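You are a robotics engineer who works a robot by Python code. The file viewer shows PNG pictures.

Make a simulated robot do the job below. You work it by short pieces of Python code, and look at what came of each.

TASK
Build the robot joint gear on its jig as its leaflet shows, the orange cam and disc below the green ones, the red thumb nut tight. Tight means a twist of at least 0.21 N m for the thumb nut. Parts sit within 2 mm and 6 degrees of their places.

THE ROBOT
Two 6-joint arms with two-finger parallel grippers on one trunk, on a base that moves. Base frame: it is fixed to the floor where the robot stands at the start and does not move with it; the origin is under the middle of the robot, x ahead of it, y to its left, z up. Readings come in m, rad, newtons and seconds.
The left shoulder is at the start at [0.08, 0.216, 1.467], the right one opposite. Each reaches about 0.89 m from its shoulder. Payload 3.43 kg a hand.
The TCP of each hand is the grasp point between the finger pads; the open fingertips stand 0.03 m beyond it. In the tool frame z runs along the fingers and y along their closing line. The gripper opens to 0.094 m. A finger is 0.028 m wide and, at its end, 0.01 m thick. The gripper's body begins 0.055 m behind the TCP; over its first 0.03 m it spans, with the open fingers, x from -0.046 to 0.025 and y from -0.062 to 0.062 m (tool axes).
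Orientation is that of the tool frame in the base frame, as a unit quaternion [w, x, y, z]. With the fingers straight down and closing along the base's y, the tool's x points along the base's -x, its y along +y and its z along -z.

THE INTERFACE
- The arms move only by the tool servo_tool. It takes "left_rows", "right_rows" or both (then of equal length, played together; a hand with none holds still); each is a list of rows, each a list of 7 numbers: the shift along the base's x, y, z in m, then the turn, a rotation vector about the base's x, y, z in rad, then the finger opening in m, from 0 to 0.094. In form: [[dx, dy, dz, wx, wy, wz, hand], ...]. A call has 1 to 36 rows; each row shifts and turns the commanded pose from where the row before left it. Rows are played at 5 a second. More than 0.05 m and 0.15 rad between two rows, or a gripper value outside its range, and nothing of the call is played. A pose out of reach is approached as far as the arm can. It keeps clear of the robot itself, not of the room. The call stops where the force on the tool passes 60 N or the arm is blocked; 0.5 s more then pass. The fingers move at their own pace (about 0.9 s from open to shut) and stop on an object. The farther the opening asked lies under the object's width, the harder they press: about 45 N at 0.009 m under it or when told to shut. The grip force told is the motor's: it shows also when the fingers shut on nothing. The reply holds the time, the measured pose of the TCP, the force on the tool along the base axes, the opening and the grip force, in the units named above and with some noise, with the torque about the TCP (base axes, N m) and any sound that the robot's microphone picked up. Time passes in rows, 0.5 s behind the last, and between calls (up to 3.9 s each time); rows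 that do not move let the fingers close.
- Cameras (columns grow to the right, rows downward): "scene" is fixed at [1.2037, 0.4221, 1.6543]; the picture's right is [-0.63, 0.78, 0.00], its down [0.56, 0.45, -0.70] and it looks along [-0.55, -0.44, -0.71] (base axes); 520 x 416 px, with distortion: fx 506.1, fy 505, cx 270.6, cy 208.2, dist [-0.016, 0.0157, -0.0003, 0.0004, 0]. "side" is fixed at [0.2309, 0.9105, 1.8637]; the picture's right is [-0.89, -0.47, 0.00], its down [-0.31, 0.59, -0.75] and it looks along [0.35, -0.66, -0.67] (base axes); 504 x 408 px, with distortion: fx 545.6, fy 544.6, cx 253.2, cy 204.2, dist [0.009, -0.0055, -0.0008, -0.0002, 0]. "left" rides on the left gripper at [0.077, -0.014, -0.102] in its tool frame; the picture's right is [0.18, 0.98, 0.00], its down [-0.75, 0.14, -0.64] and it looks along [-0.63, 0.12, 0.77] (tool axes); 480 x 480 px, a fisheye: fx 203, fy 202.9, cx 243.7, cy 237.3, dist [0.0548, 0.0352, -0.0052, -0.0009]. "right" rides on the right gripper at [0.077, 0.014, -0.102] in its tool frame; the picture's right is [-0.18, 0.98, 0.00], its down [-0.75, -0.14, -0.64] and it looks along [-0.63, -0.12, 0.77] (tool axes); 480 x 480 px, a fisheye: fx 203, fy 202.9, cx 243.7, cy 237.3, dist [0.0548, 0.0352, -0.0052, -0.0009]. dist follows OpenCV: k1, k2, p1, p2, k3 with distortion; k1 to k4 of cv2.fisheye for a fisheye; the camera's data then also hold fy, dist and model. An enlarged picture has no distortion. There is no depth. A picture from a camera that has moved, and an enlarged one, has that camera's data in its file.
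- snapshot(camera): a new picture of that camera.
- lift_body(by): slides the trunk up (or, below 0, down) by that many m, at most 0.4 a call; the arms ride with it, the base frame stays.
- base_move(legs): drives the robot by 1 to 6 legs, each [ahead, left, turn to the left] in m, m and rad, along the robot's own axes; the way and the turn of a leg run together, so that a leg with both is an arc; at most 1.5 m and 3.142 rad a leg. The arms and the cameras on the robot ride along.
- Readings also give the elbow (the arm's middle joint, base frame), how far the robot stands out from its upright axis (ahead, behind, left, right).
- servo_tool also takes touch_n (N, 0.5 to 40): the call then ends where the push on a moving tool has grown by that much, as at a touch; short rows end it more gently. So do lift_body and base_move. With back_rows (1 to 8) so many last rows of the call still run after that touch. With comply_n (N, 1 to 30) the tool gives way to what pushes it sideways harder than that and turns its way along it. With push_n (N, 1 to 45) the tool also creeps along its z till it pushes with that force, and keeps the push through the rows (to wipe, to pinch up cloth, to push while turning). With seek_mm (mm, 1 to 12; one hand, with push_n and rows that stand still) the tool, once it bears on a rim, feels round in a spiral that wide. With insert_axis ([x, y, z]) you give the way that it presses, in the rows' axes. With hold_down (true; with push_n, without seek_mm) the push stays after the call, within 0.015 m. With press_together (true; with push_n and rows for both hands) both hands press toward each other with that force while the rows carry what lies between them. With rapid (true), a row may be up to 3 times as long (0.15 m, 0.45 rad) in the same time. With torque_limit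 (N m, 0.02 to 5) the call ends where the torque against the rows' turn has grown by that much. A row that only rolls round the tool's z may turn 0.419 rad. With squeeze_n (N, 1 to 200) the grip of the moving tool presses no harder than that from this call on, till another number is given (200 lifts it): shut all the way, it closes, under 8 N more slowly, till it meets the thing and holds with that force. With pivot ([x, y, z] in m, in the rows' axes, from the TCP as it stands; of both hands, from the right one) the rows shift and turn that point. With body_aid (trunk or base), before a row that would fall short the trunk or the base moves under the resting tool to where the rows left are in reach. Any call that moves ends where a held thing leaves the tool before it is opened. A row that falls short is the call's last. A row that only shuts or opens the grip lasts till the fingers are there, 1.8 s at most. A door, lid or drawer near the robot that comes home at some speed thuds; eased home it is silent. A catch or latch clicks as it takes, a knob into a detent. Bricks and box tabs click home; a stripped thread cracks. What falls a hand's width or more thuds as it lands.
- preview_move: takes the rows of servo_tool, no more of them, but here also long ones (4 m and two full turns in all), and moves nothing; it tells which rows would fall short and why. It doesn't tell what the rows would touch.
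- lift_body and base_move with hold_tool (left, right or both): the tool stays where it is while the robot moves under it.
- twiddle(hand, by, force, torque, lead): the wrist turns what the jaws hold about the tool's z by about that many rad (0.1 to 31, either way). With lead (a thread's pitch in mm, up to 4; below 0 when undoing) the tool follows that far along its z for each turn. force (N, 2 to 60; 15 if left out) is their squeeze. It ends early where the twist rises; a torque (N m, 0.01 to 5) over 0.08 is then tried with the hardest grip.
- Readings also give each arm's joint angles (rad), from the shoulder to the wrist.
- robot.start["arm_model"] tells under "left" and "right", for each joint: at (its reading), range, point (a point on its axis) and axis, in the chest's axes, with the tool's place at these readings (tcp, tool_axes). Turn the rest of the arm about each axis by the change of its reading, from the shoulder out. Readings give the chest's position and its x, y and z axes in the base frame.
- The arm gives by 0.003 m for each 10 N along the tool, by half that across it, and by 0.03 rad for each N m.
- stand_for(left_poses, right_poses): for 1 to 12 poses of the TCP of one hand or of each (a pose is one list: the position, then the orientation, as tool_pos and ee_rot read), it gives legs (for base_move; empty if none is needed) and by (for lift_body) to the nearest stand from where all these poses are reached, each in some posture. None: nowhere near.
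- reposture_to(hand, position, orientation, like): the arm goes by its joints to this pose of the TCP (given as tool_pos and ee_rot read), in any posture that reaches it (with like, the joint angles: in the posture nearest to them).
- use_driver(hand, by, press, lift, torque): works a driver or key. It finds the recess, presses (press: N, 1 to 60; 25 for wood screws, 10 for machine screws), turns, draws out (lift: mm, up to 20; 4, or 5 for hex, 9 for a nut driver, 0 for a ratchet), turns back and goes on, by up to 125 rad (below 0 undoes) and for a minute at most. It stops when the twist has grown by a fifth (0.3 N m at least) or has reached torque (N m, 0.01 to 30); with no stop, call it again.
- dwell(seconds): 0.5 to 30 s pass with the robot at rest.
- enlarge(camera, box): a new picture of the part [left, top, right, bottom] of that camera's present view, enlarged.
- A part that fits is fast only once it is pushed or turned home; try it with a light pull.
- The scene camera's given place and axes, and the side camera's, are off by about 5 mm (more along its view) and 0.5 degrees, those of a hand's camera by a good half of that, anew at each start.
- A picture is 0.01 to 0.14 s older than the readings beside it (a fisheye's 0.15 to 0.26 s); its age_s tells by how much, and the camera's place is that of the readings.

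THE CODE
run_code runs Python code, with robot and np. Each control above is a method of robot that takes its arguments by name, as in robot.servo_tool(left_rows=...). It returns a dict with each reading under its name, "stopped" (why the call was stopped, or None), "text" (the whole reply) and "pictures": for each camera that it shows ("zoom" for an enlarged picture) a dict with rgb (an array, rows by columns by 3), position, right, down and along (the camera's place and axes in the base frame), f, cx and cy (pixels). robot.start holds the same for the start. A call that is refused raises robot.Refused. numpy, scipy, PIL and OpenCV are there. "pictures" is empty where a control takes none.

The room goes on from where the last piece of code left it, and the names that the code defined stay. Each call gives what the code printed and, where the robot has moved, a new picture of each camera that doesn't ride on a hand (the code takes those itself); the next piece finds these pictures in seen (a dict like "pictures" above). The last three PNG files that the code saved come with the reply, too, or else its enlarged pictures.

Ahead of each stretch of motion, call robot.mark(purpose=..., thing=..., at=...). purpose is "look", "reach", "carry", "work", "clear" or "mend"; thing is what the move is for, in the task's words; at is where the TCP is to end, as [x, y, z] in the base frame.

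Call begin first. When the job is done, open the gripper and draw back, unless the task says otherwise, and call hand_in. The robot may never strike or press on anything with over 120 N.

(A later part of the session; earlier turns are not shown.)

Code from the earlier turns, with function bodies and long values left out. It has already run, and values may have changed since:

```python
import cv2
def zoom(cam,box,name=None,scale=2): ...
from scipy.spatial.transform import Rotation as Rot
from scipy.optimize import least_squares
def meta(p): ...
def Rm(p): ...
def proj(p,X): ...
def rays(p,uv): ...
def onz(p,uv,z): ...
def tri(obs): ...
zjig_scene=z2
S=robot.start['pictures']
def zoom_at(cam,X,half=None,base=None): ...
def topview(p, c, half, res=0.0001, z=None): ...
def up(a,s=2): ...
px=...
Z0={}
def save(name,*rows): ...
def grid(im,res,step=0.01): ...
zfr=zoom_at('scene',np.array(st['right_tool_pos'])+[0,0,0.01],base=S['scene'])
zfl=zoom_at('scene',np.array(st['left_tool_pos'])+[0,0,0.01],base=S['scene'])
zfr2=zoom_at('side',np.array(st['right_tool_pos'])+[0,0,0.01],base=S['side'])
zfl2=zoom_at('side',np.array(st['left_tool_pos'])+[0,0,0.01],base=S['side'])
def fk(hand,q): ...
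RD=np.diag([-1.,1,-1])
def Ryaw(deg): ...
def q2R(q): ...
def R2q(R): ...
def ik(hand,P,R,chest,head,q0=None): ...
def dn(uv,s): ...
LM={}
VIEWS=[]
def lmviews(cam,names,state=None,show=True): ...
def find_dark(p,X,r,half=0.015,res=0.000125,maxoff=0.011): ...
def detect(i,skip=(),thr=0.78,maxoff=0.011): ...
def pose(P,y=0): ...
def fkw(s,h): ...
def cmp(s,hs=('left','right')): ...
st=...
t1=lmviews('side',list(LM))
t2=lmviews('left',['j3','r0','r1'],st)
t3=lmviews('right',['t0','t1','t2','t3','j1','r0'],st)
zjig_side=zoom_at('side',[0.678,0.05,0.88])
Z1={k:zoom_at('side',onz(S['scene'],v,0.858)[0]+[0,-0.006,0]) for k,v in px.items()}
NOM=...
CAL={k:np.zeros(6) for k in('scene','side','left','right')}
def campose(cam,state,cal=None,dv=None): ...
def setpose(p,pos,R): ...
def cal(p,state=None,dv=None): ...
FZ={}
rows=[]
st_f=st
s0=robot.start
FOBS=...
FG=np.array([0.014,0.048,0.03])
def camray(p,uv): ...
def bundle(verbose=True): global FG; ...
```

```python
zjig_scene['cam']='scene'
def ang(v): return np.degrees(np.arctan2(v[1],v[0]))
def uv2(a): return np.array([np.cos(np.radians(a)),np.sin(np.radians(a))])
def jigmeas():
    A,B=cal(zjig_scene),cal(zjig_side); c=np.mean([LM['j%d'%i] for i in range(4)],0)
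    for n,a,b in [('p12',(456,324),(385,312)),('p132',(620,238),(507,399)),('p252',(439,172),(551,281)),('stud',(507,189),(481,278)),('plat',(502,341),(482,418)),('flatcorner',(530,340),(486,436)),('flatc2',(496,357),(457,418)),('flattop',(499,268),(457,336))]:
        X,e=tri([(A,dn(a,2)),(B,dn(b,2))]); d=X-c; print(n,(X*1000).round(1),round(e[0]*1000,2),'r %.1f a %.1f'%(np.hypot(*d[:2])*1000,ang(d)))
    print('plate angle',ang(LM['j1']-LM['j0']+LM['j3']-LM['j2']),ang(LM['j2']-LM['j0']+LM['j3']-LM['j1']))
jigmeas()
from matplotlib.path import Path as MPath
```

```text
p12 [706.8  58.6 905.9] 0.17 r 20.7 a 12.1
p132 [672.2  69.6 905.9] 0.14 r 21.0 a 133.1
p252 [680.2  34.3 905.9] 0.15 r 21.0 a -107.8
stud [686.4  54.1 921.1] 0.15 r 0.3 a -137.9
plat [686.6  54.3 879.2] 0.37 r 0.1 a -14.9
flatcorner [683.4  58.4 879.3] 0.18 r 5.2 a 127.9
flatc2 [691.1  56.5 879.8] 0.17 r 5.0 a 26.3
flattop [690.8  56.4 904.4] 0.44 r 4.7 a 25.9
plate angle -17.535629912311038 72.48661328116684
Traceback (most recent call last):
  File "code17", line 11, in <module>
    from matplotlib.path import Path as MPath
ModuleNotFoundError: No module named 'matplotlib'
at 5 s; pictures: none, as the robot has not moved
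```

```python
from scipy.ndimage import map_coordinates, gaussian_filter1d
def circ(c,r,n=60,hole=False):
    t=np.linspace(0,2*np.pi,n,endpoint=False); N=np.c_[np.cos(t),np.sin(t)]
    return np.array(c)+r*N,(-N if hole else N)
# shapes (local frame, metres): list of (points, outward normals, is_hole)
def sh_cam(g):   # origin: outer centre; +x: the flat's normal; hole centre at (e,0)
    P,N=circ((0,0),g['rh'],40,True); fl=(-N[:,0])>0.6
    P=P.copy();N=N.copy(); P[fl,0]=g['fl']; N[fl]=[-1,0]
    return [circ((0,0),g['r'])+(False,),(P+[g['e'],0],N,True)]
def sh_disc(g):  # +x: a hole; ph=0 lobe at the hole, 20 valley at the hole
    t=np.linspace(0,2*np.pi,180,endpoint=False); R=0.036;e=g['e']
    P=np.c_[R*np.cos(t)+e*np.cos(10*t),R*np.sin(t)+e*np.sin(10*t)]
    N=np.c_[R*np.cos(t)+10*e*np.cos(10*t),R*np.sin(t)+10*e*np.sin(10*t)]; N/=np.linalg.norm(N,axis=1)[:,None]
    P=P-g['rp']*N; c,s=uv2(g['ph']); M=np.array([[c,s],[-s,c]])
    return [(P@M,N@M,False),circ((0,0),g['rc'],40,True)+(True,)]+[circ(g['Rh']*uv2(a),g['rh'],30,True)+(True,) for a in(0,120,240)]
def sh_cyl(g): return [circ((0,0),g['r'],120)+(False,)]
COL=dict(orange=[1,0,-1],green=[-0.5,1,-0.5],yellow=[0.5,0.5,-1],red=[1,-0.5,-0.5],black=[-.33,-.33,-.33],white=[.33,.33,.33])
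def pose_of(g): return np.array([g['x'],g['y'],g['z']]),(Rot.from_rotvec([g.get('tx',0),g.get('ty',0),0])*Rot.from_euler('z',g['a'],degrees=True)).as_matrix()
def inpoly(P,Q):
    c=(P*1e6).astype(np.float32); return np.array([cv2.pointPolygonTest(c,(float(a),float(b)),True) for a,b in Q*1e6])*1e-6
def silh(shape,g,o,vis=False):
    T,R=pose_of(g); ol=R.T@(o-T); parts=shape(g); P=np.vstack([a[0] for a in parts]); N=np.vstack([a[1] for a in parts])
    h,c=g['h'],g['c']; s=(P-ol[:2])/(ol[2]-h/2); k=(s*N).sum(1)
    prof=np.array([(-c,h),(0,h-c),(0,c),(-c,0)]); j=(prof[:,0][None]+prof[:,1][None]*k[:,None]).argmax(1)
    L=np.c_[P+N*prof[j,0][:,None],prof[j,1]]; X=L@R.T+T
    if not vis: return X
    ok=np.ones(len(P),bool)
    for f in(0.35,0.7,0.95):
        Q=L[:,:2]-s*(f*h-L[:,2])[:,None]; d=np.min([inpoly(a[0],Q)*(-1 if a[2] else 1) for a in parts],0)
        ok&=~(d>0.00002)
    return X,np.c_[N,np.zeros(len(N))]@R.T,np.c_[-N[:,1],N[:,0],np.zeros(len(N))]@R.T,ok,j<2
def finger_block(X,o,state,hand,m=0.0012):
    P,R=fkw(state,hand); a=(X-P)@R; b=R.T@(o-P); gp=state[hand+'_finger_gap']/2; bad=np.zeros(len(X),bool)
    for lo,hi in [((-.014,gp,-.06),(.014,gp+.011,.03)),((-.014,-gp-.011,-.06),(.014,-gp,.03)),((-.015,gp-.001,-.06),(.015,gp+.019,.005)),((-.015,-gp-.019,-.06),(.015,-gp+.001,.005)),((-.026,-.064,-.12),(.026,.064,-.054)),((-.048,-.02,-.11),(0,.02,-.06))]:
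        lo=np.array(lo)-m;hi=np.array(hi)+m; d=b-a
        with np.errstate(all='ignore'): t1=(lo-a)/d;t2=(hi-a)/d
        tn=np.minimum(t1,t2).max(1); tf=np.maximum(t1,t2).min(1); bad|=(tn<tf)&(tf>0)&(tn<1)
    return bad
def edge_search(q,X,N,Tn,col,w,thr=4):
    uv=proj(q,X); t=proj(q,X+Tn*1e-4)-uv; n=np.c_[t[:,1],-t[:,0]]; n/=np.linalg.norm(n,axis=1)[:,None]
    sc=((proj(q,X+N*1e-4)-uv)*n).sum(1)/1e-4; n*=np.sign(sc)[:,None]; sc=abs(sc)
    W=max(w*np.median(sc),2.0); ds=np.arange(-W-1,W+1.01,0.25); pts=uv[:,None]+n[:,None]*ds[None,:,None]
    H_,W_=q['rgb'].shape[:2]; ins=(pts[...,0].min(1)>1)&(pts[...,1].min(1)>1)&(pts[...,0].max(1)<W_-2)&(pts[...,1].max(1)<H_-2)
    pr=np.stack([map_coordinates(q['rgb'][...,c].astype(float),[pts[...,1],pts[...,0]],order=1) for c in range(3)],-1)
    G=gaussian_filter1d(pr,3,axis=1,order=1,mode='nearest')*4
    G=np.linalg.norm(G,axis=2) if col is None else -(G@np.array(COL[col]))
    j=G[:,3:-3].argmax(1)+3; gm=G[np.arange(len(j)),j]
    ok=ins&(gm>thr)&(j>3)&(j<len(ds)-4)
    return uv+n*ds[j][:,None],n,sc,ok
def fit(shape,g,free,pics,col,ws=(0.002,0.001,0.0006,0.0004),state=None,toponly=False,quiet=False,mask=None):
    g=dict(g)
    for w in ws:
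        D=[]
        for q in pics:
            X,N,Tn,ok,top=silh(shape,g,q['position'],True); e,n,sc,ok2=edge_search(q,X,N,Tn,col,w); ok=ok&ok2
            if toponly: ok&=top
            if mask is not None: ok&=mask(X,q)
            s_=q.get('state') or state
            if s_ is not None:
                for hd in NOM: ok&=~finger_block(X,q['position'],s_,hd)
            D.append((e,n,sc,ok))
        def res(x):
            gg=dict(g); gg.update(zip(free,x))
            return np.concatenate([(((proj(q,silh(shape,gg,q['position']))-e)*n).sum(1))[ok] for q,(e,n,sc,ok) in zip(pics,D)])
        s=least_squares(res,[g[k] for k in free],x_scale=[1 if k in('a','ph') else 0.02 if k in('tx','ty') else 0.0005 for k in free],loss='cauchy',f_scale=max(0.5,w*1000))
        g.update(zip(free,s.x))
    if not quiet: print({k:round(float(g[k])*(1 if k in('a','ph') else 57.3 if k in('tx','ty') else 1000),2) for k in free},'n',[int(d[3].sum()) for d in D],'med px %.2f'%np.median(abs(s.fun)))
    return g
def over(shape,g,q,size=600,margin=1.25):
    X,N,Tn,ok,top=silh(shape,g,q['position'],True); uv=proj(q,X); c=(uv.max(0)+uv.min(0))/2; s=size/((uv.max(0)-uv.min(0)).max()*margin)
    M=np.array([[s,0,size/2-s*c[0]],[0,s,size/2-s*c[1]]]); im=cv2.warpAffine(q['rgb'],M,(size,size),flags=cv2.INTER_CUBIC)
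    for u,v in (uv[ok]-c)*s+size/2: cv2.circle(im,(int(round(u)),int(round(v))),1,(255,0,255),-1)
    return im
def init(k,old,z):
    return onz(cal(Z0[k]),proj(Z0[k],old),z)[0]
G={}
p=init('ocam',[0.6762-0.001,0.1596+0.0004,0.858],0.858); G['ocam']=dict(x=p[0],y=p[1],z=0.85,a=158.8,r=0.011,rh=0.0052,fl=0.0033,e=0.002,h=0.0088,c=0.0006)
p=init('gcam',[0.5785-0.0013,-0.0119-0.0024,0.858],0.858); G['gcam']=dict(G['ocam'],x=p[0],y=p[1],a=-16,e=-0.002)
p=init('odisc',[0.9025-0.0002,0.1398+0.0005,0.858],0.858); G['odisc']=dict(x=p[0],y=p[1],z=0.85,a=75,ph=20,e=0.002,rp=0.0036,rc=0.0112,Rh=0.021,rh=0.0067,h=0.008,c=0.0006)
q=cal(Z0['gdisc']); hs=onz(q,dn([(1391-936,264),(1310-936,426),(1526-936,423)],1.8),0.858); p=hs.mean(0)
G['gdisc']=dict(G['odisc'],x=p[0],y=p[1],a=ang(hs[0]-p),ph=0)
SH=dict(ocam=(sh_cam,'orange'),gcam=(sh_cam,'green'),odisc=(sh_disc,'orange'),gdisc=(sh_disc,'green'))
tiles=[]
for k,(sh,col) in SH.items():
    pics=[cal(Z0[k]),cal(Z1[k])]
    G[k]=fit(sh,G[k],['x','y','z','a'],pics,col)
    G[k]=fit(sh,G[k],['x','y','z','a','h']+(['r','rh','fl','e'] if 'cam' in k else ['ph','e','rp','rc','Rh','rh']),pics,col,ws=(0.0006,0.0004))
    tiles+=[over(sh,G[k],q,450) for q in pics]
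save('a.png',tiles[:4],tiles[4:])
```

```text
{'x': 680.74, 'y': 154.51, 'z': 849.53, 'a': 156.49} n [45, 39] med px 0.02
{'x': 680.75, 'y': 154.5, 'z': 849.4, 'a': 159.96, 'h': 10.26, 'r': 10.96, 'rh': 5.3, 'fl': 3.71, 'e': 1.91} n [47, 41] med px 0.01
{'x': 582.68, 'y': -20.03, 'z': 849.45, 'a': -9.66} n [34, 38] med px 0.19
{'x': 582.71, 'y': -20.05, 'z': 849.35, 'a': -7.53, 'h': 9.92, 'r': 10.92, 'rh': 5.29, 'fl': 3.17, 'e': -1.99} n [35, 39] med px 0.20
{'x': 907.25, 'y': 134.69, 'z': 849.84, 'a': 74.87} n [148, 127] med px 0.25
{'x': 907.3, 'y': 134.82, 'z': 849.64, 'a': 74.88, 'h': 9.9, 'ph': 20.0, 'e': 1.97, 'rp': 3.84, 'rc': 11.33, 'Rh': 21.04, 'rh': 6.8} n [165, 128] med px 0.09
{'x': 707.26, 'y': 241.58, 'z': 849.75, 'a': -140.24} n [140, 139] med px 0.25
{'x': 707.3, 'y': 241.58, 'z': 849.29, 'a': -140.25, 'h': 10.09, 'ph': -0.01, 'e': 1.98, 'rp': 3.92, 'rc': 11.38, 'Rh': 21.03, 'rh': 6.89} n [138, 141] med px 0.06
at 5 s; pictures: a.png
```

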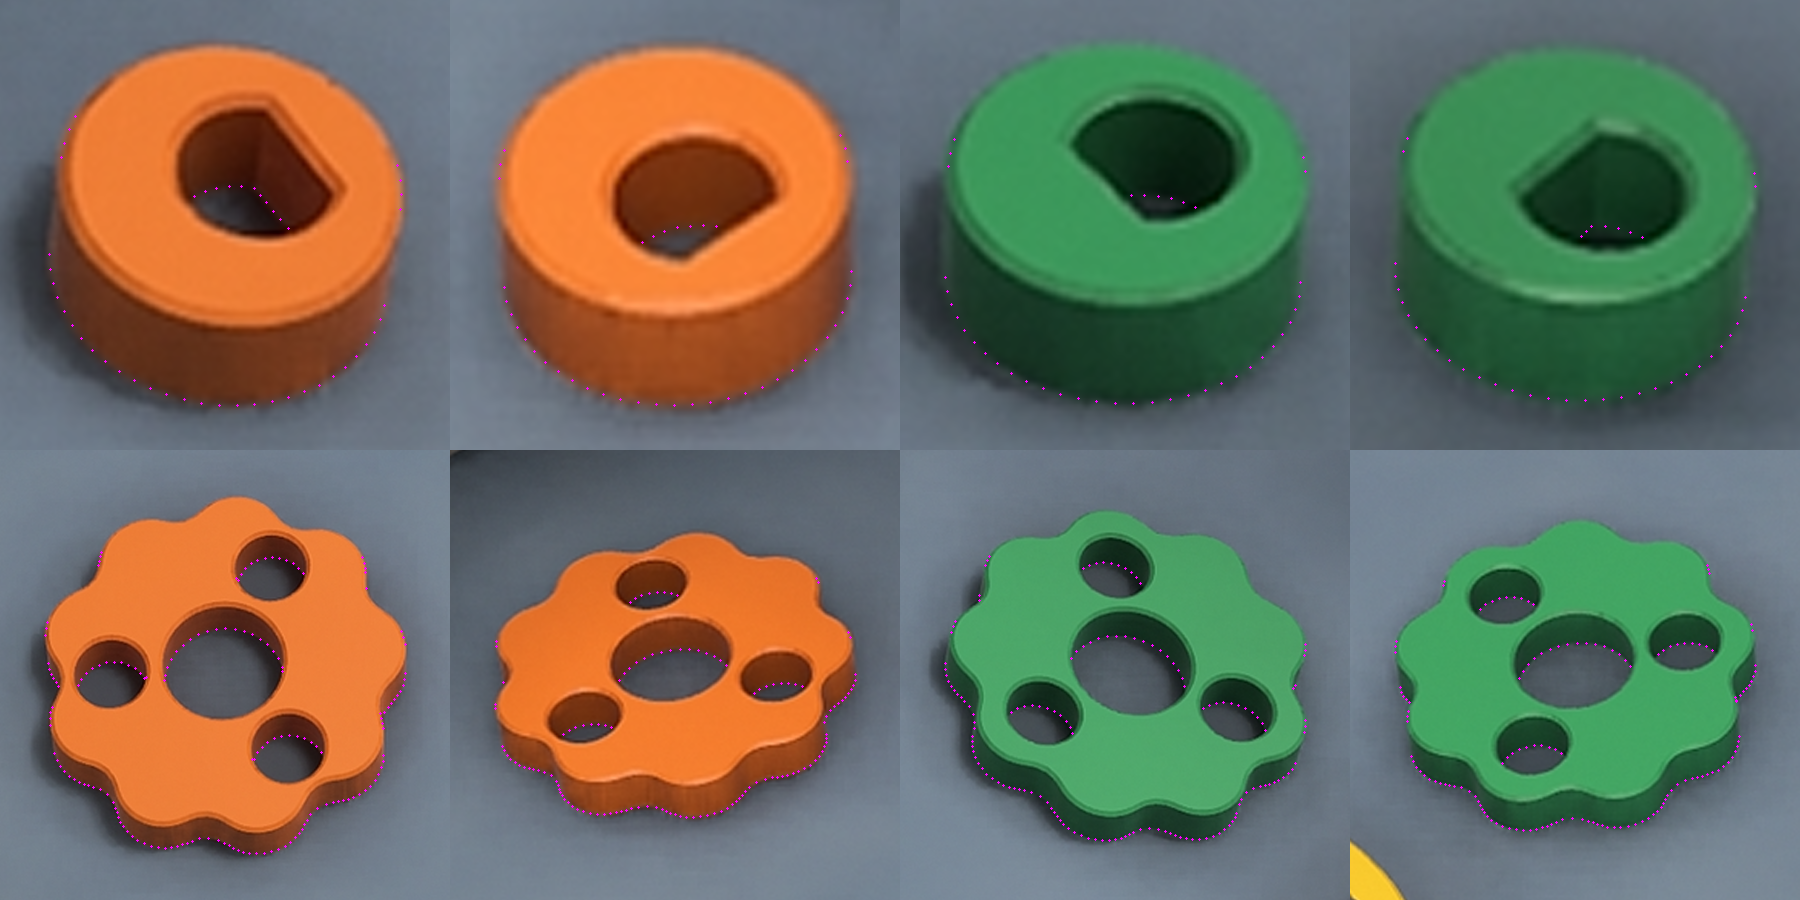

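```python
def silh(shape,g,o,vis=False):
    T,R=pose_of(g); ol=R.T@(o-T); parts=shape(g); P=np.vstack([a[0] for a in parts]); N=np.vstack([a[1] for a in parts])
    hole=np.concatenate([np.full(len(a[0]),a[2]) for a in parts])
    h,c=g['h'],g['c']; s=(P-ol[:2])/(ol[2]-h/2); k=(s*N).sum(1)
    prof=np.array([(-c,h),(0,h-c),(0,c),(-c,0)]); j=(prof[:,0][None]+prof[:,1][None]*k[:,None]).argmax(1)
    j[hole&(j>1)]=1
    L=np.c_[P+N*prof[j,0][:,None],prof[j,1]]; X=L@R.T+T
    if not vis: return X
    ok=np.ones(len(P),bool)
    for f in(0.35,0.7,0.9):
        Q=L[:,:2]-s*(f*h-L[:,2])[:,None]; d=np.min([inpoly(a[0],Q)*(-1 if a[2] else 1) for a in parts],0)
        ok&=~((d>0.00002)&(j>1))
    return X,np.c_[N,np.zeros(len(N))]@R.T,np.c_[-N[:,1],N[:,0],np.zeros(len(N))]@R.T,ok,j<2
def sh_cam(g):
    a0=np.arccos(g['fl']/g['rh']); t=np.linspace(a0+0.08,2*np.pi-a0-0.08,32); N=-np.c_[np.cos(t),np.sin(t)]; P=-N*g['rh']
    y=np.linspace(-.85,.85,16)*g['rh']*np.sin(a0); P=np.r_[P,np.c_[np.full(16,g['fl']),y]]; N=np.r_[N,np.tile([-1.,0],(16,1))]
    return [circ((0,0),g['r'])+(False,),(P+[g['e'],0],N,True)]
SH=dict(ocam=(sh_cam,'orange'),gcam=(sh_cam,'green'),odisc=(sh_disc,'orange'),gdisc=(sh_disc,'green'))
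G['gcam']['a']=-16
tiles=[]
for k,(sh,col) in SH.items():
    pics=[cal(Z0[k]),cal(Z1[k])]
    G[k]=fit(sh,G[k],['x','y','z','a','h']+(['r','rh','fl','e'] if 'cam' in k else ['ph','e','rp','rc','Rh','rh']),pics,col,ws=(0.001,0.0006,0.0004))
    tiles+=[over(sh,G[k],q,450) for q in pics]
save('a.png',tiles[:4],tiles[4:])
def JC(): return np.mean([LM['j%d'%i] for i in range(4)],0)
def crop(q,X,half,size=800,curves=(),gain=1):
    c=proj(q,X)[0]; d=rays(q,c)[0]; s=size/2/max(np.linalg.norm(proj(q,np.array(X)+half*np.cross(d,a)/np.linalg.norm(np.cross(d,a)))[0]-c) for a in(q['down'],q['right']))
    M=np.array([[s,0,size/2-s*c[0]],[0,s,size/2-s*c[1]]]); im=cv2.warpAffine(q['rgb'],M,(size,size),flags=cv2.INTER_CUBIC)
    if gain!=1: im=np.clip(im*float(gain),0,255).astype(np.uint8)
    for C in curves:
        for u,v in (proj(q,C)-c)*s+size/2: cv2.circle(im,(int(round(u)),int(round(v))),1,(255,0,255),-1)
    return im
def c3(c,r,z,n=24): return np.c_[circ(c[:2],r,n)[0],np.full(n,z)]
def jigcurves():
    c=JC(); zp=c[2]+0.017; cur=[c3(c,0.046,zp,120),c3(c,0.003,zp+0.041),c3(c,0.005,zp+0.025)]
    for a in(12.5,132.5,252.5): cur+=[c3(c[:2]+0.021*uv2(a),0.0025,zp+dz,16) for dz in(0,0.026)]
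    for s in(-1,1):
        p=c[:2]+0.005*uv2(72.5+s*45.6); cur.append(np.c_[np.tile(p,(20,1)),np.linspace(zp,zp+0.025,20)])
    return cur
save('b.png',[crop(cal(z),JC()+[0,0,0.035],0.032,900,jigcurves()) for z in(zjig_scene,zjig_side)])
```

```text
{'x': 680.72, 'y': 154.49, 'z': 849.46, 'a': 157.66, 'h': 9.86, 'r': 10.99, 'rh': 5.17, 'fl': 3.47, 'e': 2.04} n [108, 108] med px 0.01
{'x': 582.69, 'y': -20.03, 'z': 849.34, 'a': -15.95, 'h': 10.07, 'r': 10.91, 'rh': 5.29, 'fl': 3.66, 'e': -2.04} n [108, 108] med px 0.21
{'x': 907.27, 'y': 134.81, 'z': 849.59, 'a': 74.91, 'h': 9.9, 'ph': 19.97, 'e': 1.97, 'rp': 3.85, 'rc': 11.29, 'Rh': 21.03, 'rh': 6.77} n [306, 301] med px 0.04
{'x': 707.27, 'y': 241.6, 'z': 849.35, 'a': -140.23, 'h': 9.89, 'ph': -0.05, 'e': 1.97, 'rp': 3.89, 'rc': 11.32, 'Rh': 21.04, 'rh': 6.8} n [304, 305] med px 0.01
at 5 s; pictures: a.png, b.png
```

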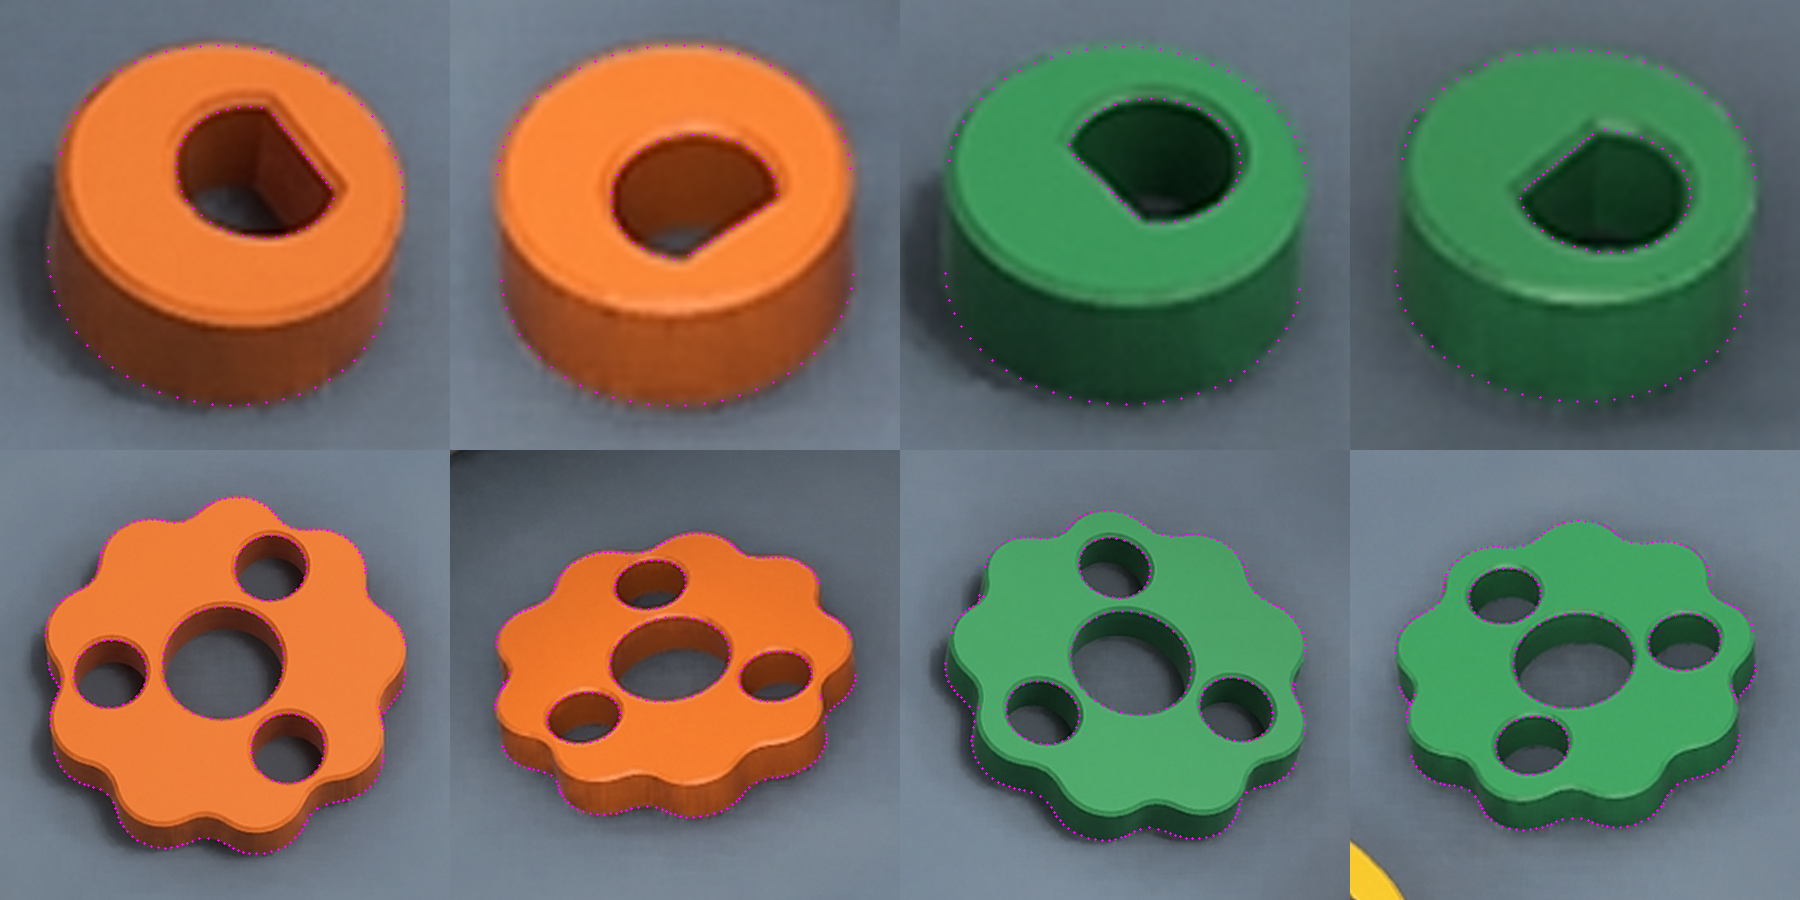

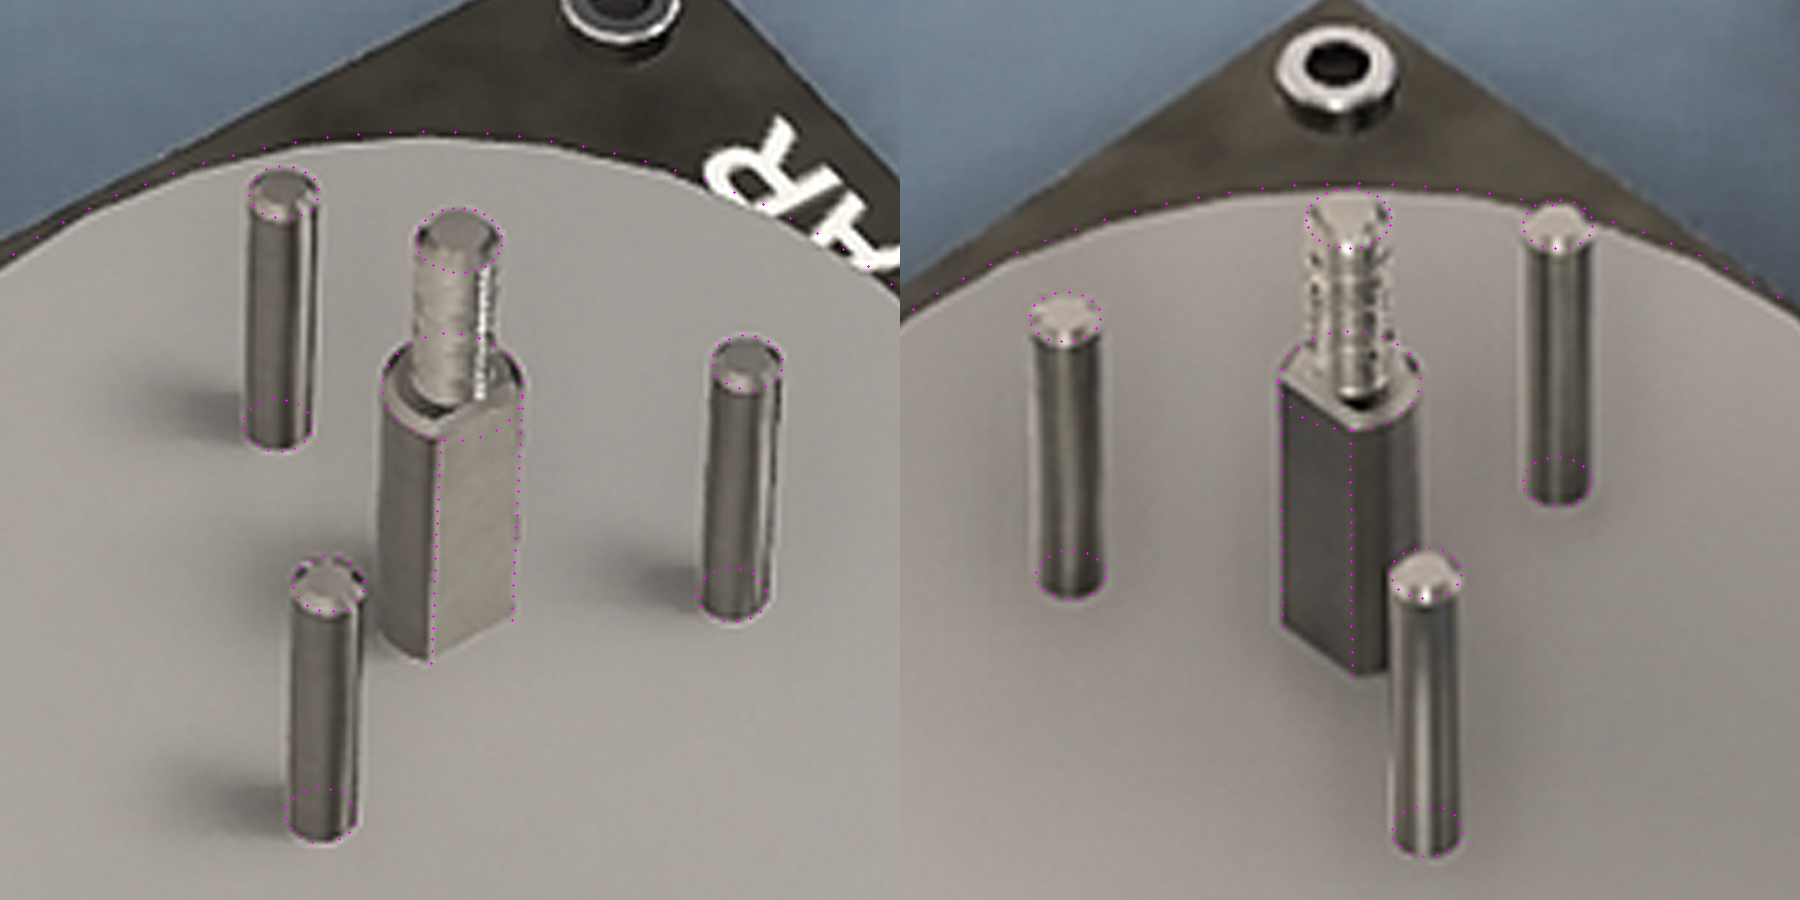

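```python
def path_pts(W,rad=0.03,n=400):
    W=[np.array(w,float) for w in W]; pts=[W[0]]
    for i in range(1,len(W)-1):
        a,b,c=W[i-1],W[i],W[i+1]; la,lc=np.linalg.norm(b-a),np.linalg.norm(c-b)
        ra=min(rad,la*(0.75 if i==1 else 0.5)); rc=min(rad,lc*(0.75 if i==len(W)-2 else 0.5))
        p=b+(a-b)/la*ra; q=b+(c-b)/lc*rc
        pts+=[(1-t)**2*p+2*t*(1-t)*b+t*t*q for t in np.linspace(0,1,20)]
    pts.append(W[-1]); pts=np.array(pts); s=np.r_[0,np.cumsum(np.linalg.norm(np.diff(pts,axis=0),axis=1))]
    return pts,s
def ease(n,k=3):
    v=np.minimum(np.minimum(np.arange(1,n+1),np.arange(n,0,-1))/(k+0.0),1); return np.r_[0,np.cumsum(v)]/v.sum()
def plan(hand,W,R1,open1,step=0.035,turn=0.145,rad=0.03,nmin=3,rot=(0,0),open0=None,op=(0,1),P0=None,R0=None):
    if P0 is None: P0,R0=fkw(st,hand)
    pts,s=path_pts([P0]+list(W),rad); rv=Rot.from_matrix(R1@R0.T).as_rotvec(); n=max(nmin,sum(rot)+1)
    while True:
        e=ease(n); er=np.r_[np.zeros(rot[0]),ease(n-sum(rot),2),np.ones(rot[1])]
        if np.diff(e).max()*s[-1]<=step and np.diff(er).max()*np.linalg.norm(rv)<=turn: break
        n+=1
    Ps=np.c_[[np.interp(e*s[-1],s,pts[:,k]) for k in range(3)]].T
    o=np.full(n,open1) if open0 is None else np.interp(e[1:],op,[open0,open1])
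    return [[*map(float,np.diff(Ps,axis=0)[i]),*map(float,rv*np.diff(er)[i]),float(o[i])] for i in range(n)]
def yaw_of(R): return ang((R@RD.T)[:,0])
def brief(h):
    P,R=fkw(st,h)
    print('t',st['clock'],'stop',st['stopped'],'| fk',(P*1000).round(2),'read',np.round(np.array(st[h+'_tool_pos'])*1000,1),'yaw %.2f'%yaw_of(R),'tilt',np.degrees(R[:2,2]).round(2),'F',st[h+'_contact_force'],'T',st[h+'_ft_torque'],'gap',st[h+'_finger_gap'],st[h+'_finger_force'],'chest',st['chest position'])
    ex=[l for l in st['text'].split('\n') if not any(l.startswith(k+':') for k in robot.start)]
    if ex: print('   ',' / '.join(ex))
def run(hand,rows,**kw):
    global st
    st=robot.servo_tool(**{hand+'_rows':rows},**kw); brief(hand); return st
def mark(purpose,thing,at): robot.mark(purpose=purpose,thing=thing,at=[round(float(a),4) for a in at])
ZT=0.8495
g=G['ocam']; psi=g['a']-180
Pg=np.r_[np.array([g['x'],g['y']])-0.007*uv2(g['a']),ZT+0.0315]
rows=plan('left',[Pg+[0.01,0,0.085],Pg+[0,0,0.028]],Ryaw(psi),0.034,open0=0.094,op=(0,0.7),rad=0.06)
print(len(rows),robot.preview_move(left_rows=rows)['text'])
mark('reach','orange cam',Pg)
run('left',rows); print('aim',(Pg+[0,0,0.028])*1000,psi)
t=lmviews('left',['j0','j2','j3','r1'],st); detect(len(VIEWS)-1)
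save('a.png',[up(VIEWS[-1]['base']['rgb'],1.5)],t)
```

```text
10 every row is in reach
t 7.6 stop None | fk [686.06 150.89 910.48] read [686.2 152.5 910.7] yaw -22.16 tilt [ 0.01 -0.17] F [-0.6, -0.1, 0.0] T [-0.01, 0.01, 0.02] gap 0.034 0.0 chest [0.2697, -0.0495, 1.4678]
    left joints allow a turn about the tool's z of: [2.443, -3.316]
aim [687.1976 151.8307 909.    ] -22.339047175141104
7 left j0 [0.04 4.34] 0.87; j2 [-0.4   5.38] 0.84; j3 [ 6.54 11.94] 0.00; r1 [11.31 12.1 ] 0.00
at 8 s; pictures: scene, side, a.png
```

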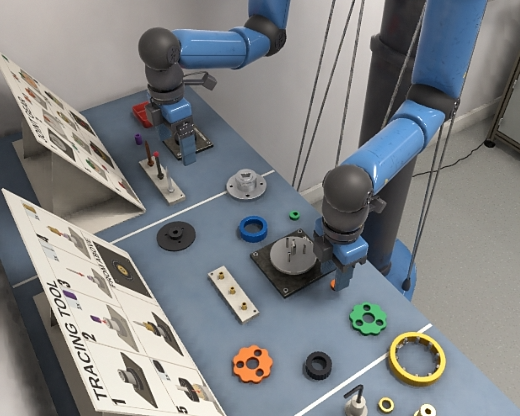

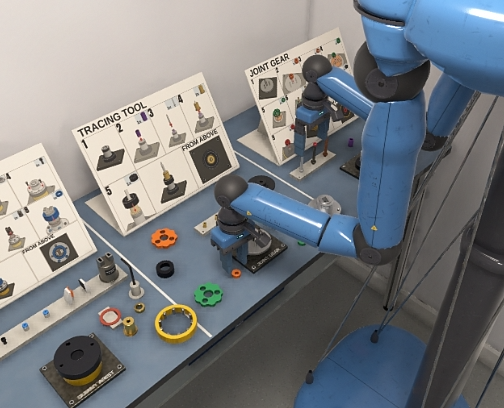

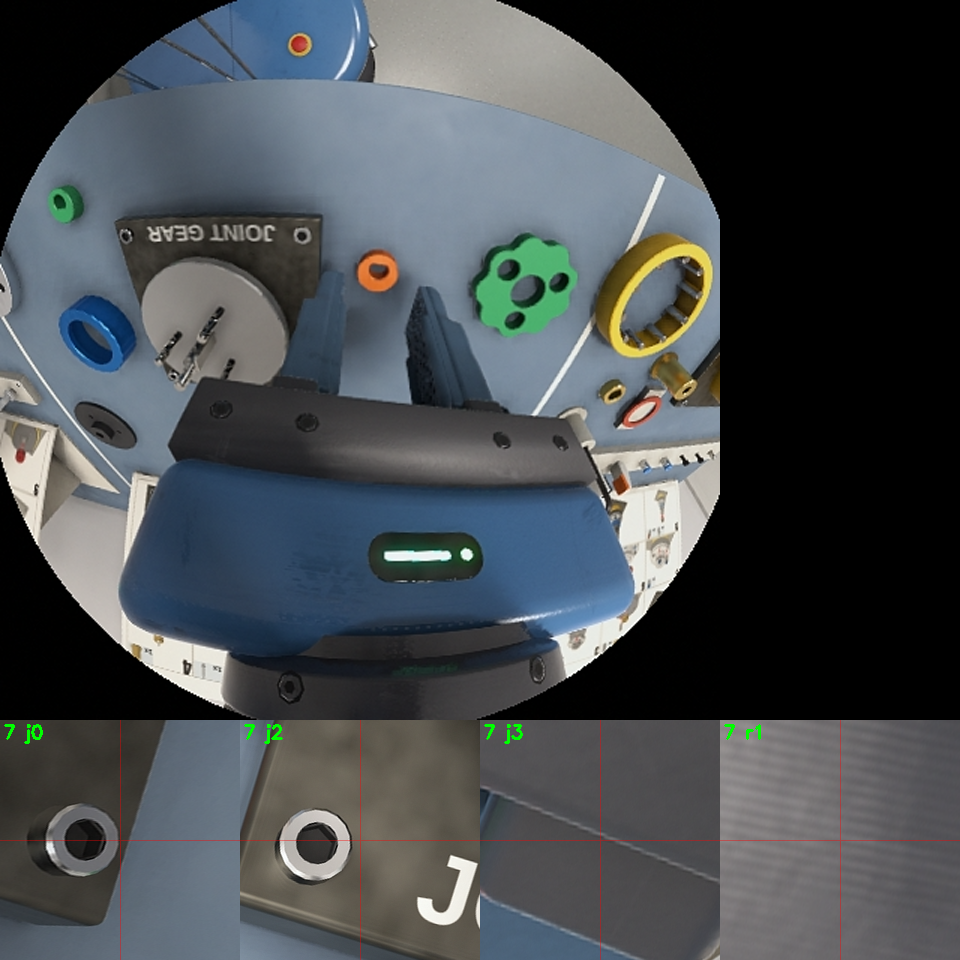

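```python
def shot(cam,X,size=None):
    base=robot.snapshot(camera=cam)['pictures'][cam]; base['cam']=cam; b=cal(base,st)
    half=None
    if cam in NOM: half=max(28,203*(size or 0.02)/np.linalg.norm(np.array(X)-b['position'])*1.05)
    p=zoom_at(cam,X,half=half,base=b); p['state']=st
    return cal(p)
def addview(cam,names):
    base=robot.snapshot(camera=cam)['pictures'][cam]; base['cam']=cam; b=cal(base,st)
    v=dict(cam=cam,base=base,state=st,z={},obs={})
    for n in names:
        if np.linalg.norm(proj(b,LM[n])[0]-[243,237])>225 or finger_block(LM[n][None],b['position'],st,cam,0.002)[0]: continue
        v['z'][n]=shot(cam,LM[n],0.01)
    VIEWS.append(v); detect(len(VIEWS)-1,maxoff=0.003)
    return v
JN=['j0','j1','j2','j3','r0','r1']
VIEWS.pop(); addview('left',JN)
for k in('ocam','gcam'): G[k].update(h=0.01,r=0.01098,rh=0.00523,fl=0.0036,e=0.002*(1 if k=='ocam' else -1))
q=shot('left',[G['ocam']['x'],G['ocam']['y'],0.855]); g=fit(sh_cam,G['ocam'],['x','y','a'],[q],'orange')
g2=fit(sh_cam,g,['x','y','a','r','rh','fl','e','h'],[q],'orange')
q2=shot('left',[G['gdisc']['x'],G['gdisc']['y'],0.855],0.04); g3=fit(sh_disc,G['gdisc'],['x','y','a'],[q2],'green')
save('a.png',[over(sh_cam,g,q),over(sh_disc,g3,q2)])
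bundle()
```

```text
7 left j0 [-0.22 -0.73] 0.88; j2 [-0.3  -1.13] 0.86
{'x': 680.28, 'y': 153.18, 'a': 156.7} n [107] med px 0.22
{'x': 680.31, 'y': 153.17, 'a': 158.28, 'r': 11.0, 'rh': 5.16, 'fl': 3.45, 'e': 2.01, 'h': 9.83} n [107] med px 0.08
{'x': 706.79, 'y': 240.02, 'a': -140.17} n [290] med px 0.25
0 scene [0.02 0.06 0.08 0.02 0.03 0.04 0.06 0.02 0.06 0.05] 
1 side [0.04 0.04 0.05] 
2 left [0.04 0.04 0.07 0.05 0.04] [ 0.1  -0.19  0.06 -0.24  0.05  0.14]
3 right [0.03] [ 0.08 -0.11  0.16 -0.2  -0.09  0.04]
4 side [0.08 0.09 0.08 0.04 0.03 0.04 0.06 0.02 0.06] 
5 left [0.06 0.1  0.01] [-0.02  0.01 -0.32  0.25 -0.08 -0.1 ]
6 right [0.09 0.03 0.03 0.09 0.05 0.03] [-0.23  0.03 -0.14  0.29 -0.01 -0.24]
7 left [0.05 0.13] [ 0.17  0.76  0.07 -0.    0.01 -0.03]
fingers [0.08 0.05 0.14 0.2  0.11 0.08 0.07 0.2  0.67 0.36 0.14 0.2  0.4 ]
scene [ 1.06 -1.78  1.34 -4.24 -4.34  1.54] +- [1.34 0.99 1.47 1.11 1.39 0.8 ]
side [-3.09  4.62  2.25  0.09 -5.74  0.27] +- [1.5  0.92 1.72 1.02 1.21 0.69]
left [-3.47 -4.41  1.32  2.12  1.08  8.64] +- [0.28 0.23 0.61 1.14 1.27 0.79]
right [-0.35  0.    2.58 -0.37 -1.09  0.06] +- [0.38 0.22 0.61 1.18 1.94 0.87]
FG [0.0138 0.0477 0.0299]
j0 [617.97  20.11 862.37] [0.22 0.23 0.6 ]
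j1 [722.97 -13.12 862.37] [0.27 0.25 0.6 ]
j2 [649.87 121.24 862.35] [0.22 0.21 0.6 ]
j3 [754.95  88.16 862.38] [0.29 0.22 0.61]
r0 [813.9  -48.04 861.5 ] [0.32 0.28 0.64]
r1 [826.49  71.93 861.5 ] [0.33 0.24 0.64]
t0 [ 491.93 -426.26  862.59] [0.37 0.42 0.66]
t1 [ 570.29 -451.08  862.59] [0.35 0.45 0.66]
t2 [ 519.69 -338.31  862.59] [0.32 0.33 0.66]
t3 [ 598.06 -363.1   862.59] [0.31 0.35 0.66]
cost 16.984684786773215 jig [686.4425  54.0986 862.3698]
at 8 s; pictures: a.png
```

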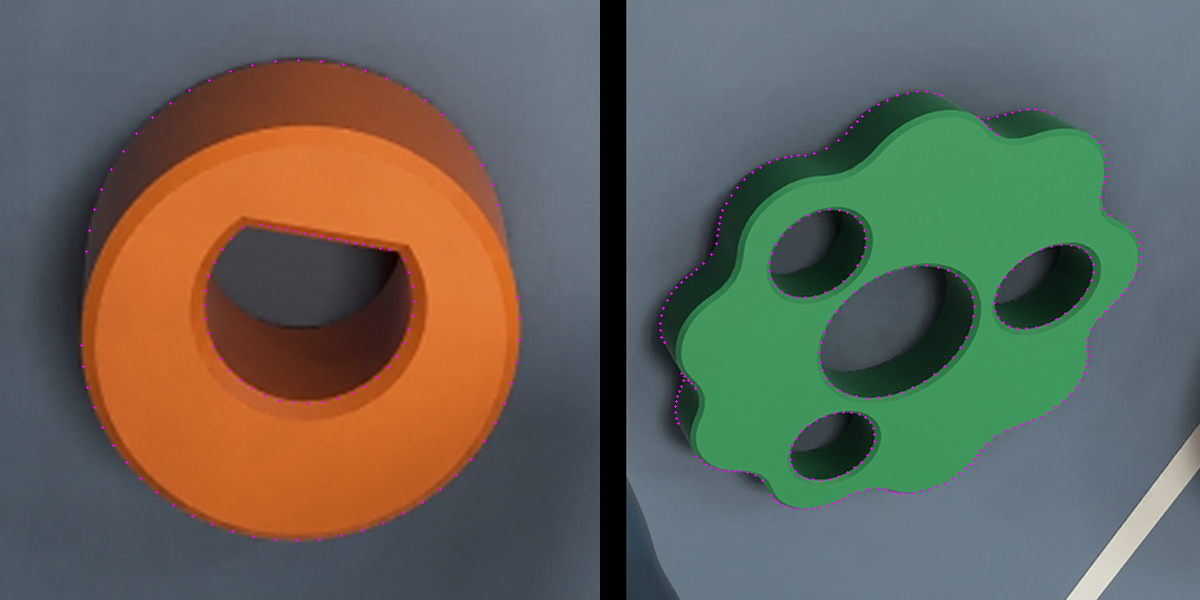

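```python
for k in('ocam','gcam'): G[k].update(h=0.00987,r=0.011,rh=0.00517,fl=0.00346)
Pg=np.r_[np.array([g['x'],g['y']])-0.007*uv2(158),ZT+0.0315]
rows=plan('left',[Pg],Ryaw(-22),0.034,step=0.008)+[[0,0,0,0,0,0,0.0]]
run('left',rows,squeeze_n=30); print('aim',Pg*1000)
def loc(hand,names=JN,quiet=False):
    # pose correction of this view from the fixed landmarks
    v=addview(hand,names); ns=list(v['obs']); d=np.array([camray(v['z'][n],v['obs'][n]) for n in ns]); L=np.array([LM[n] for n in ns])
    def res(x):
        o,R=campose(hand,st,dv=x); return np.r_[np.cross((L-o)@R,d).ravel()/0.0001,x/np.r_[[0.0007]*3,[0.0008]*3]]
    s=least_squares(res,np.zeros(6),x_scale=0.001); v['dv']=s.x
    print('   dv',(s.x*1000).round(2),'true tcp',((fkw(st,hand)[0]+s.x[:3])*1000).round(2),'cost %.1f'%s.cost); return s.x
dv=loc('left')
def ctr(g): return np.array([g['x'],g['y'],g['z']+g['h']/2])
def in_tool(g,hand,dv=None):
    P,R=fkw(st,hand)
    if dv is not None: P=P+dv[:3]; R=Rot.from_rotvec(dv[3:]).as_matrix()@R
    T_,Rg=pose_of(g); print('   in tool',(R.T@(T_-P)*1000).round(2),'rel yaw %.2f'%(g['a']-yaw_of(R))); return R.T@(T_-P),R.T@Rg
q=shot('left',ctr(G['ocam'])); g=fit(sh_cam,G['ocam'],['x','y','a'],[cal(q,dv=dv)],'orange'); HELD=in_tool(g,'left',dv)
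qs=[shot(c,ctr(g)) for c in('scene','side')]
save('a.png',[over(sh_cam,g,x,600,2) for x in[cal(q,dv=dv)]+qs])
```

```text
t 10.0 stop None | fk [688.31 150.5  881.36] read [688.2 151.3 880.3] yaw -22.30 tilt [0.08 0.02] F [-0.8, 0.4, 4.0] T [0.05, 0.06, -0.03] gap 0.0208 26.2 chest [0.2694, -0.0499, 1.4678]
    left joints allow a turn about the tool's z of: [2.443, -3.316]
aim [686.7683 150.5559 881.    ]
8 left j0 [ 0.7  -1.49] 0.86; j2 [ 1.06 -0.48] 0.85
   dv [-0.68  0.12 -1.1   0.15 -0.07  0.05] true tcp [687.63 150.61 880.26] cost 1.8
{'x': 680.35, 'y': 153.71, 'a': 158.33} n [81] med px 0.17
   in tool [ 7.95  0.07 30.79] rel yaw 180.64
at 10 s; pictures: scene, side, a.png
```

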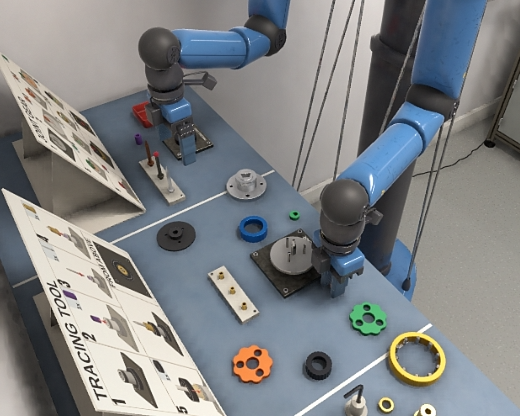

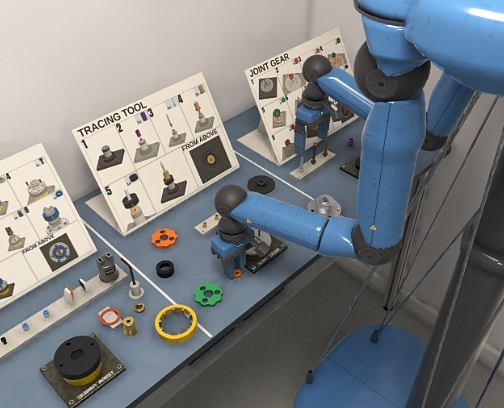

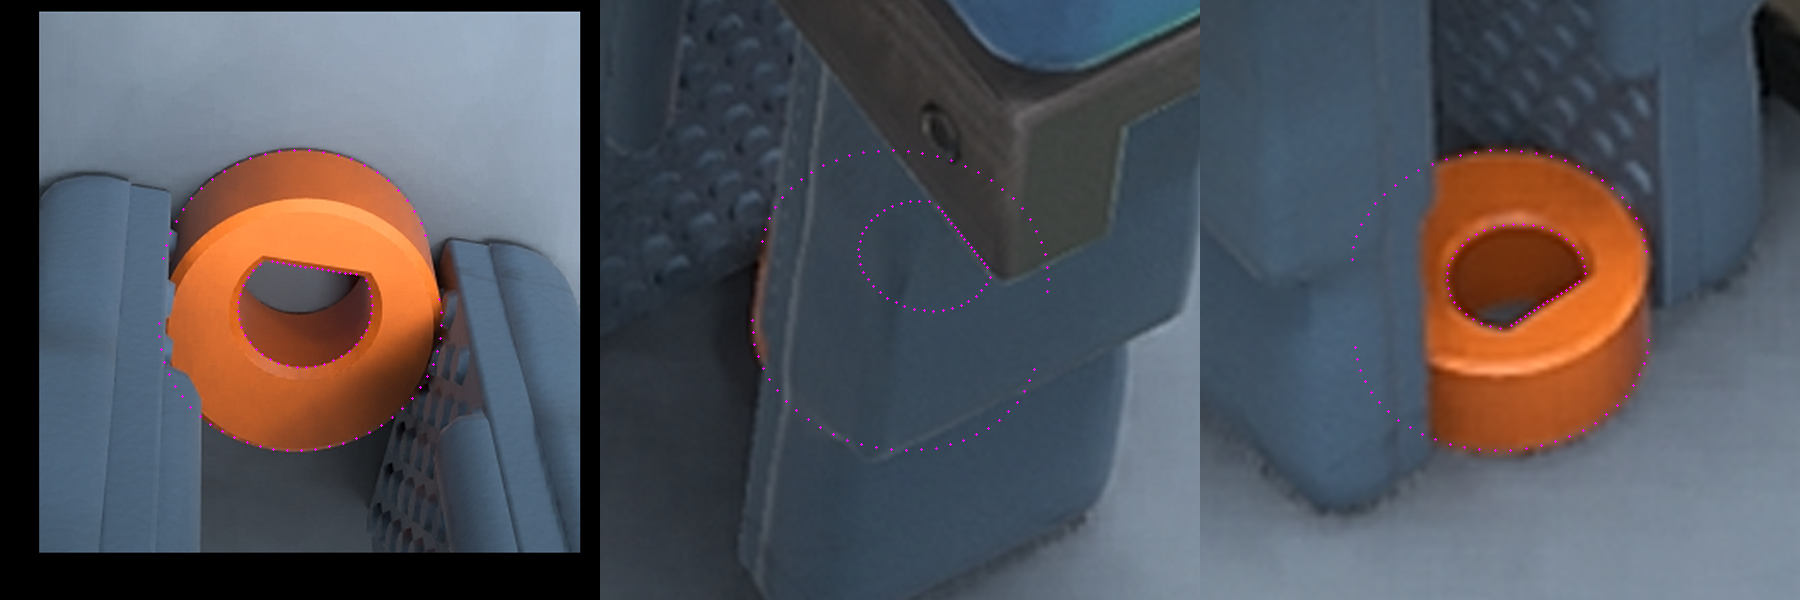

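```python
def fkw0(s,h):
    p,R,_=fk(h,s[h+'_joint angles']); C=np.array(s['chest axes']).T
    u,_,vt=np.linalg.svd(C@R)
    return C@p+np.array(s['chest position']),u@vt
def true_pose(hand,dv):
    P,R=fkw(st,hand); return P+dv[:3],Rot.from_rotvec(dv[3:]).as_matrix()@R
def tool_for(held,xy,z,a):
    Rg=Rot.from_euler('z',a,degrees=True).as_matrix(); R=Rg@held[1].T
    return np.r_[xy,z]-R@held[0],R
def held_g(g,held,hand,dv=np.zeros(6)):
    P,R=true_pose(hand,dv); T_=P+R@held[0]; Rg=R@held[1]; a=ang(Rg[:,0])
    rv=(Rot.from_matrix(Rg)*Rot.from_euler('z',-a,degrees=True)).as_rotvec()
    return dict(g,x=T_[0],y=T_[1],z=T_[2],a=a,tx=rv[0],ty=rv[1])
ZP=0.8795
P0,R0=true_pose('left',dv)
OC=JC()[:2]-0.002*uv2(72.5)
P1,R1=tool_for(HELD,OC,0.926,72.5)
rows=plan('left',[np.r_[P0[:2],0.972],np.r_[P1[:2],0.972],P1],R1,0.0,rot=(1,0),rad=0.04,P0=P0,R0=R0)
print(len(rows),robot.preview_move(left_rows=rows)['text'])
mark('carry','orange cam',tool_for(HELD,OC,ZP,72.5)[0])
run('left',rows); print('aim',P1*1000,yaw_of(R1))
dv=loc('left')
gh=held_g(g,HELD,'left',dv); q=cal(shot('left',ctr(gh)),dv=dv); qs=[shot(c,ctr(gh)) for c in('scene','side')]
print('pred',ctr(gh)*1000,gh['a'],'target',OC*1000)
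g1=fit(sh_cam,gh,['x','y','a'],[q],'orange'); in_tool(g1,'left',dv)
g2=fit(sh_cam,gh,['x','y','z'],qs,'orange')
save('a.png',[over(sh_cam,g1,x,600,2.5) for x in[q]+qs])
```

```text
13 every row is in reach
t 13.1 stop None | fk [682.69  45.24 955.82] read [683.9  45.8 955.9] yaw -107.90 tilt [ 0.18 -0.06] F [-0.3, -0.1, 0.6] T [0.01, 0.02, -0.01] gap 0.0207 26.1 chest [0.2695, -0.0494, 1.4678]
    left joints allow a turn about the tool's z of: [1.396, -4.538]
aim [683.2792  44.7043 956.7984] -108.13567172584656
9 left j0 [-0.74 -0.9 ] 0.88; j2 [-0.49 -0.8 ] 0.86; j3 [-0.7 -0.9] 0.87; r0 [-0.81 -0.98] 0.93; r1 [-0.94 -0.94] 0.93
   dv [ 0.64  0.84  0.11  0.63 -0.48  0.73] true tcp [683.33  46.07 955.93] cost 4.2
pred [685.945   53.6009 930.0798] 72.7734509796061 target [685.8411  52.1911]
{'x': 685.92, 'y': 53.62, 'a': 72.91} n [78] med px 0.18
   in tool [ 7.96  0.04 30.79] rel yaw 180.77
{'x': 685.9, 'y': 53.59, 'z': 924.95} n [63, 59] med px 0.23
at 13 s; pictures: scene, side, a.png
```

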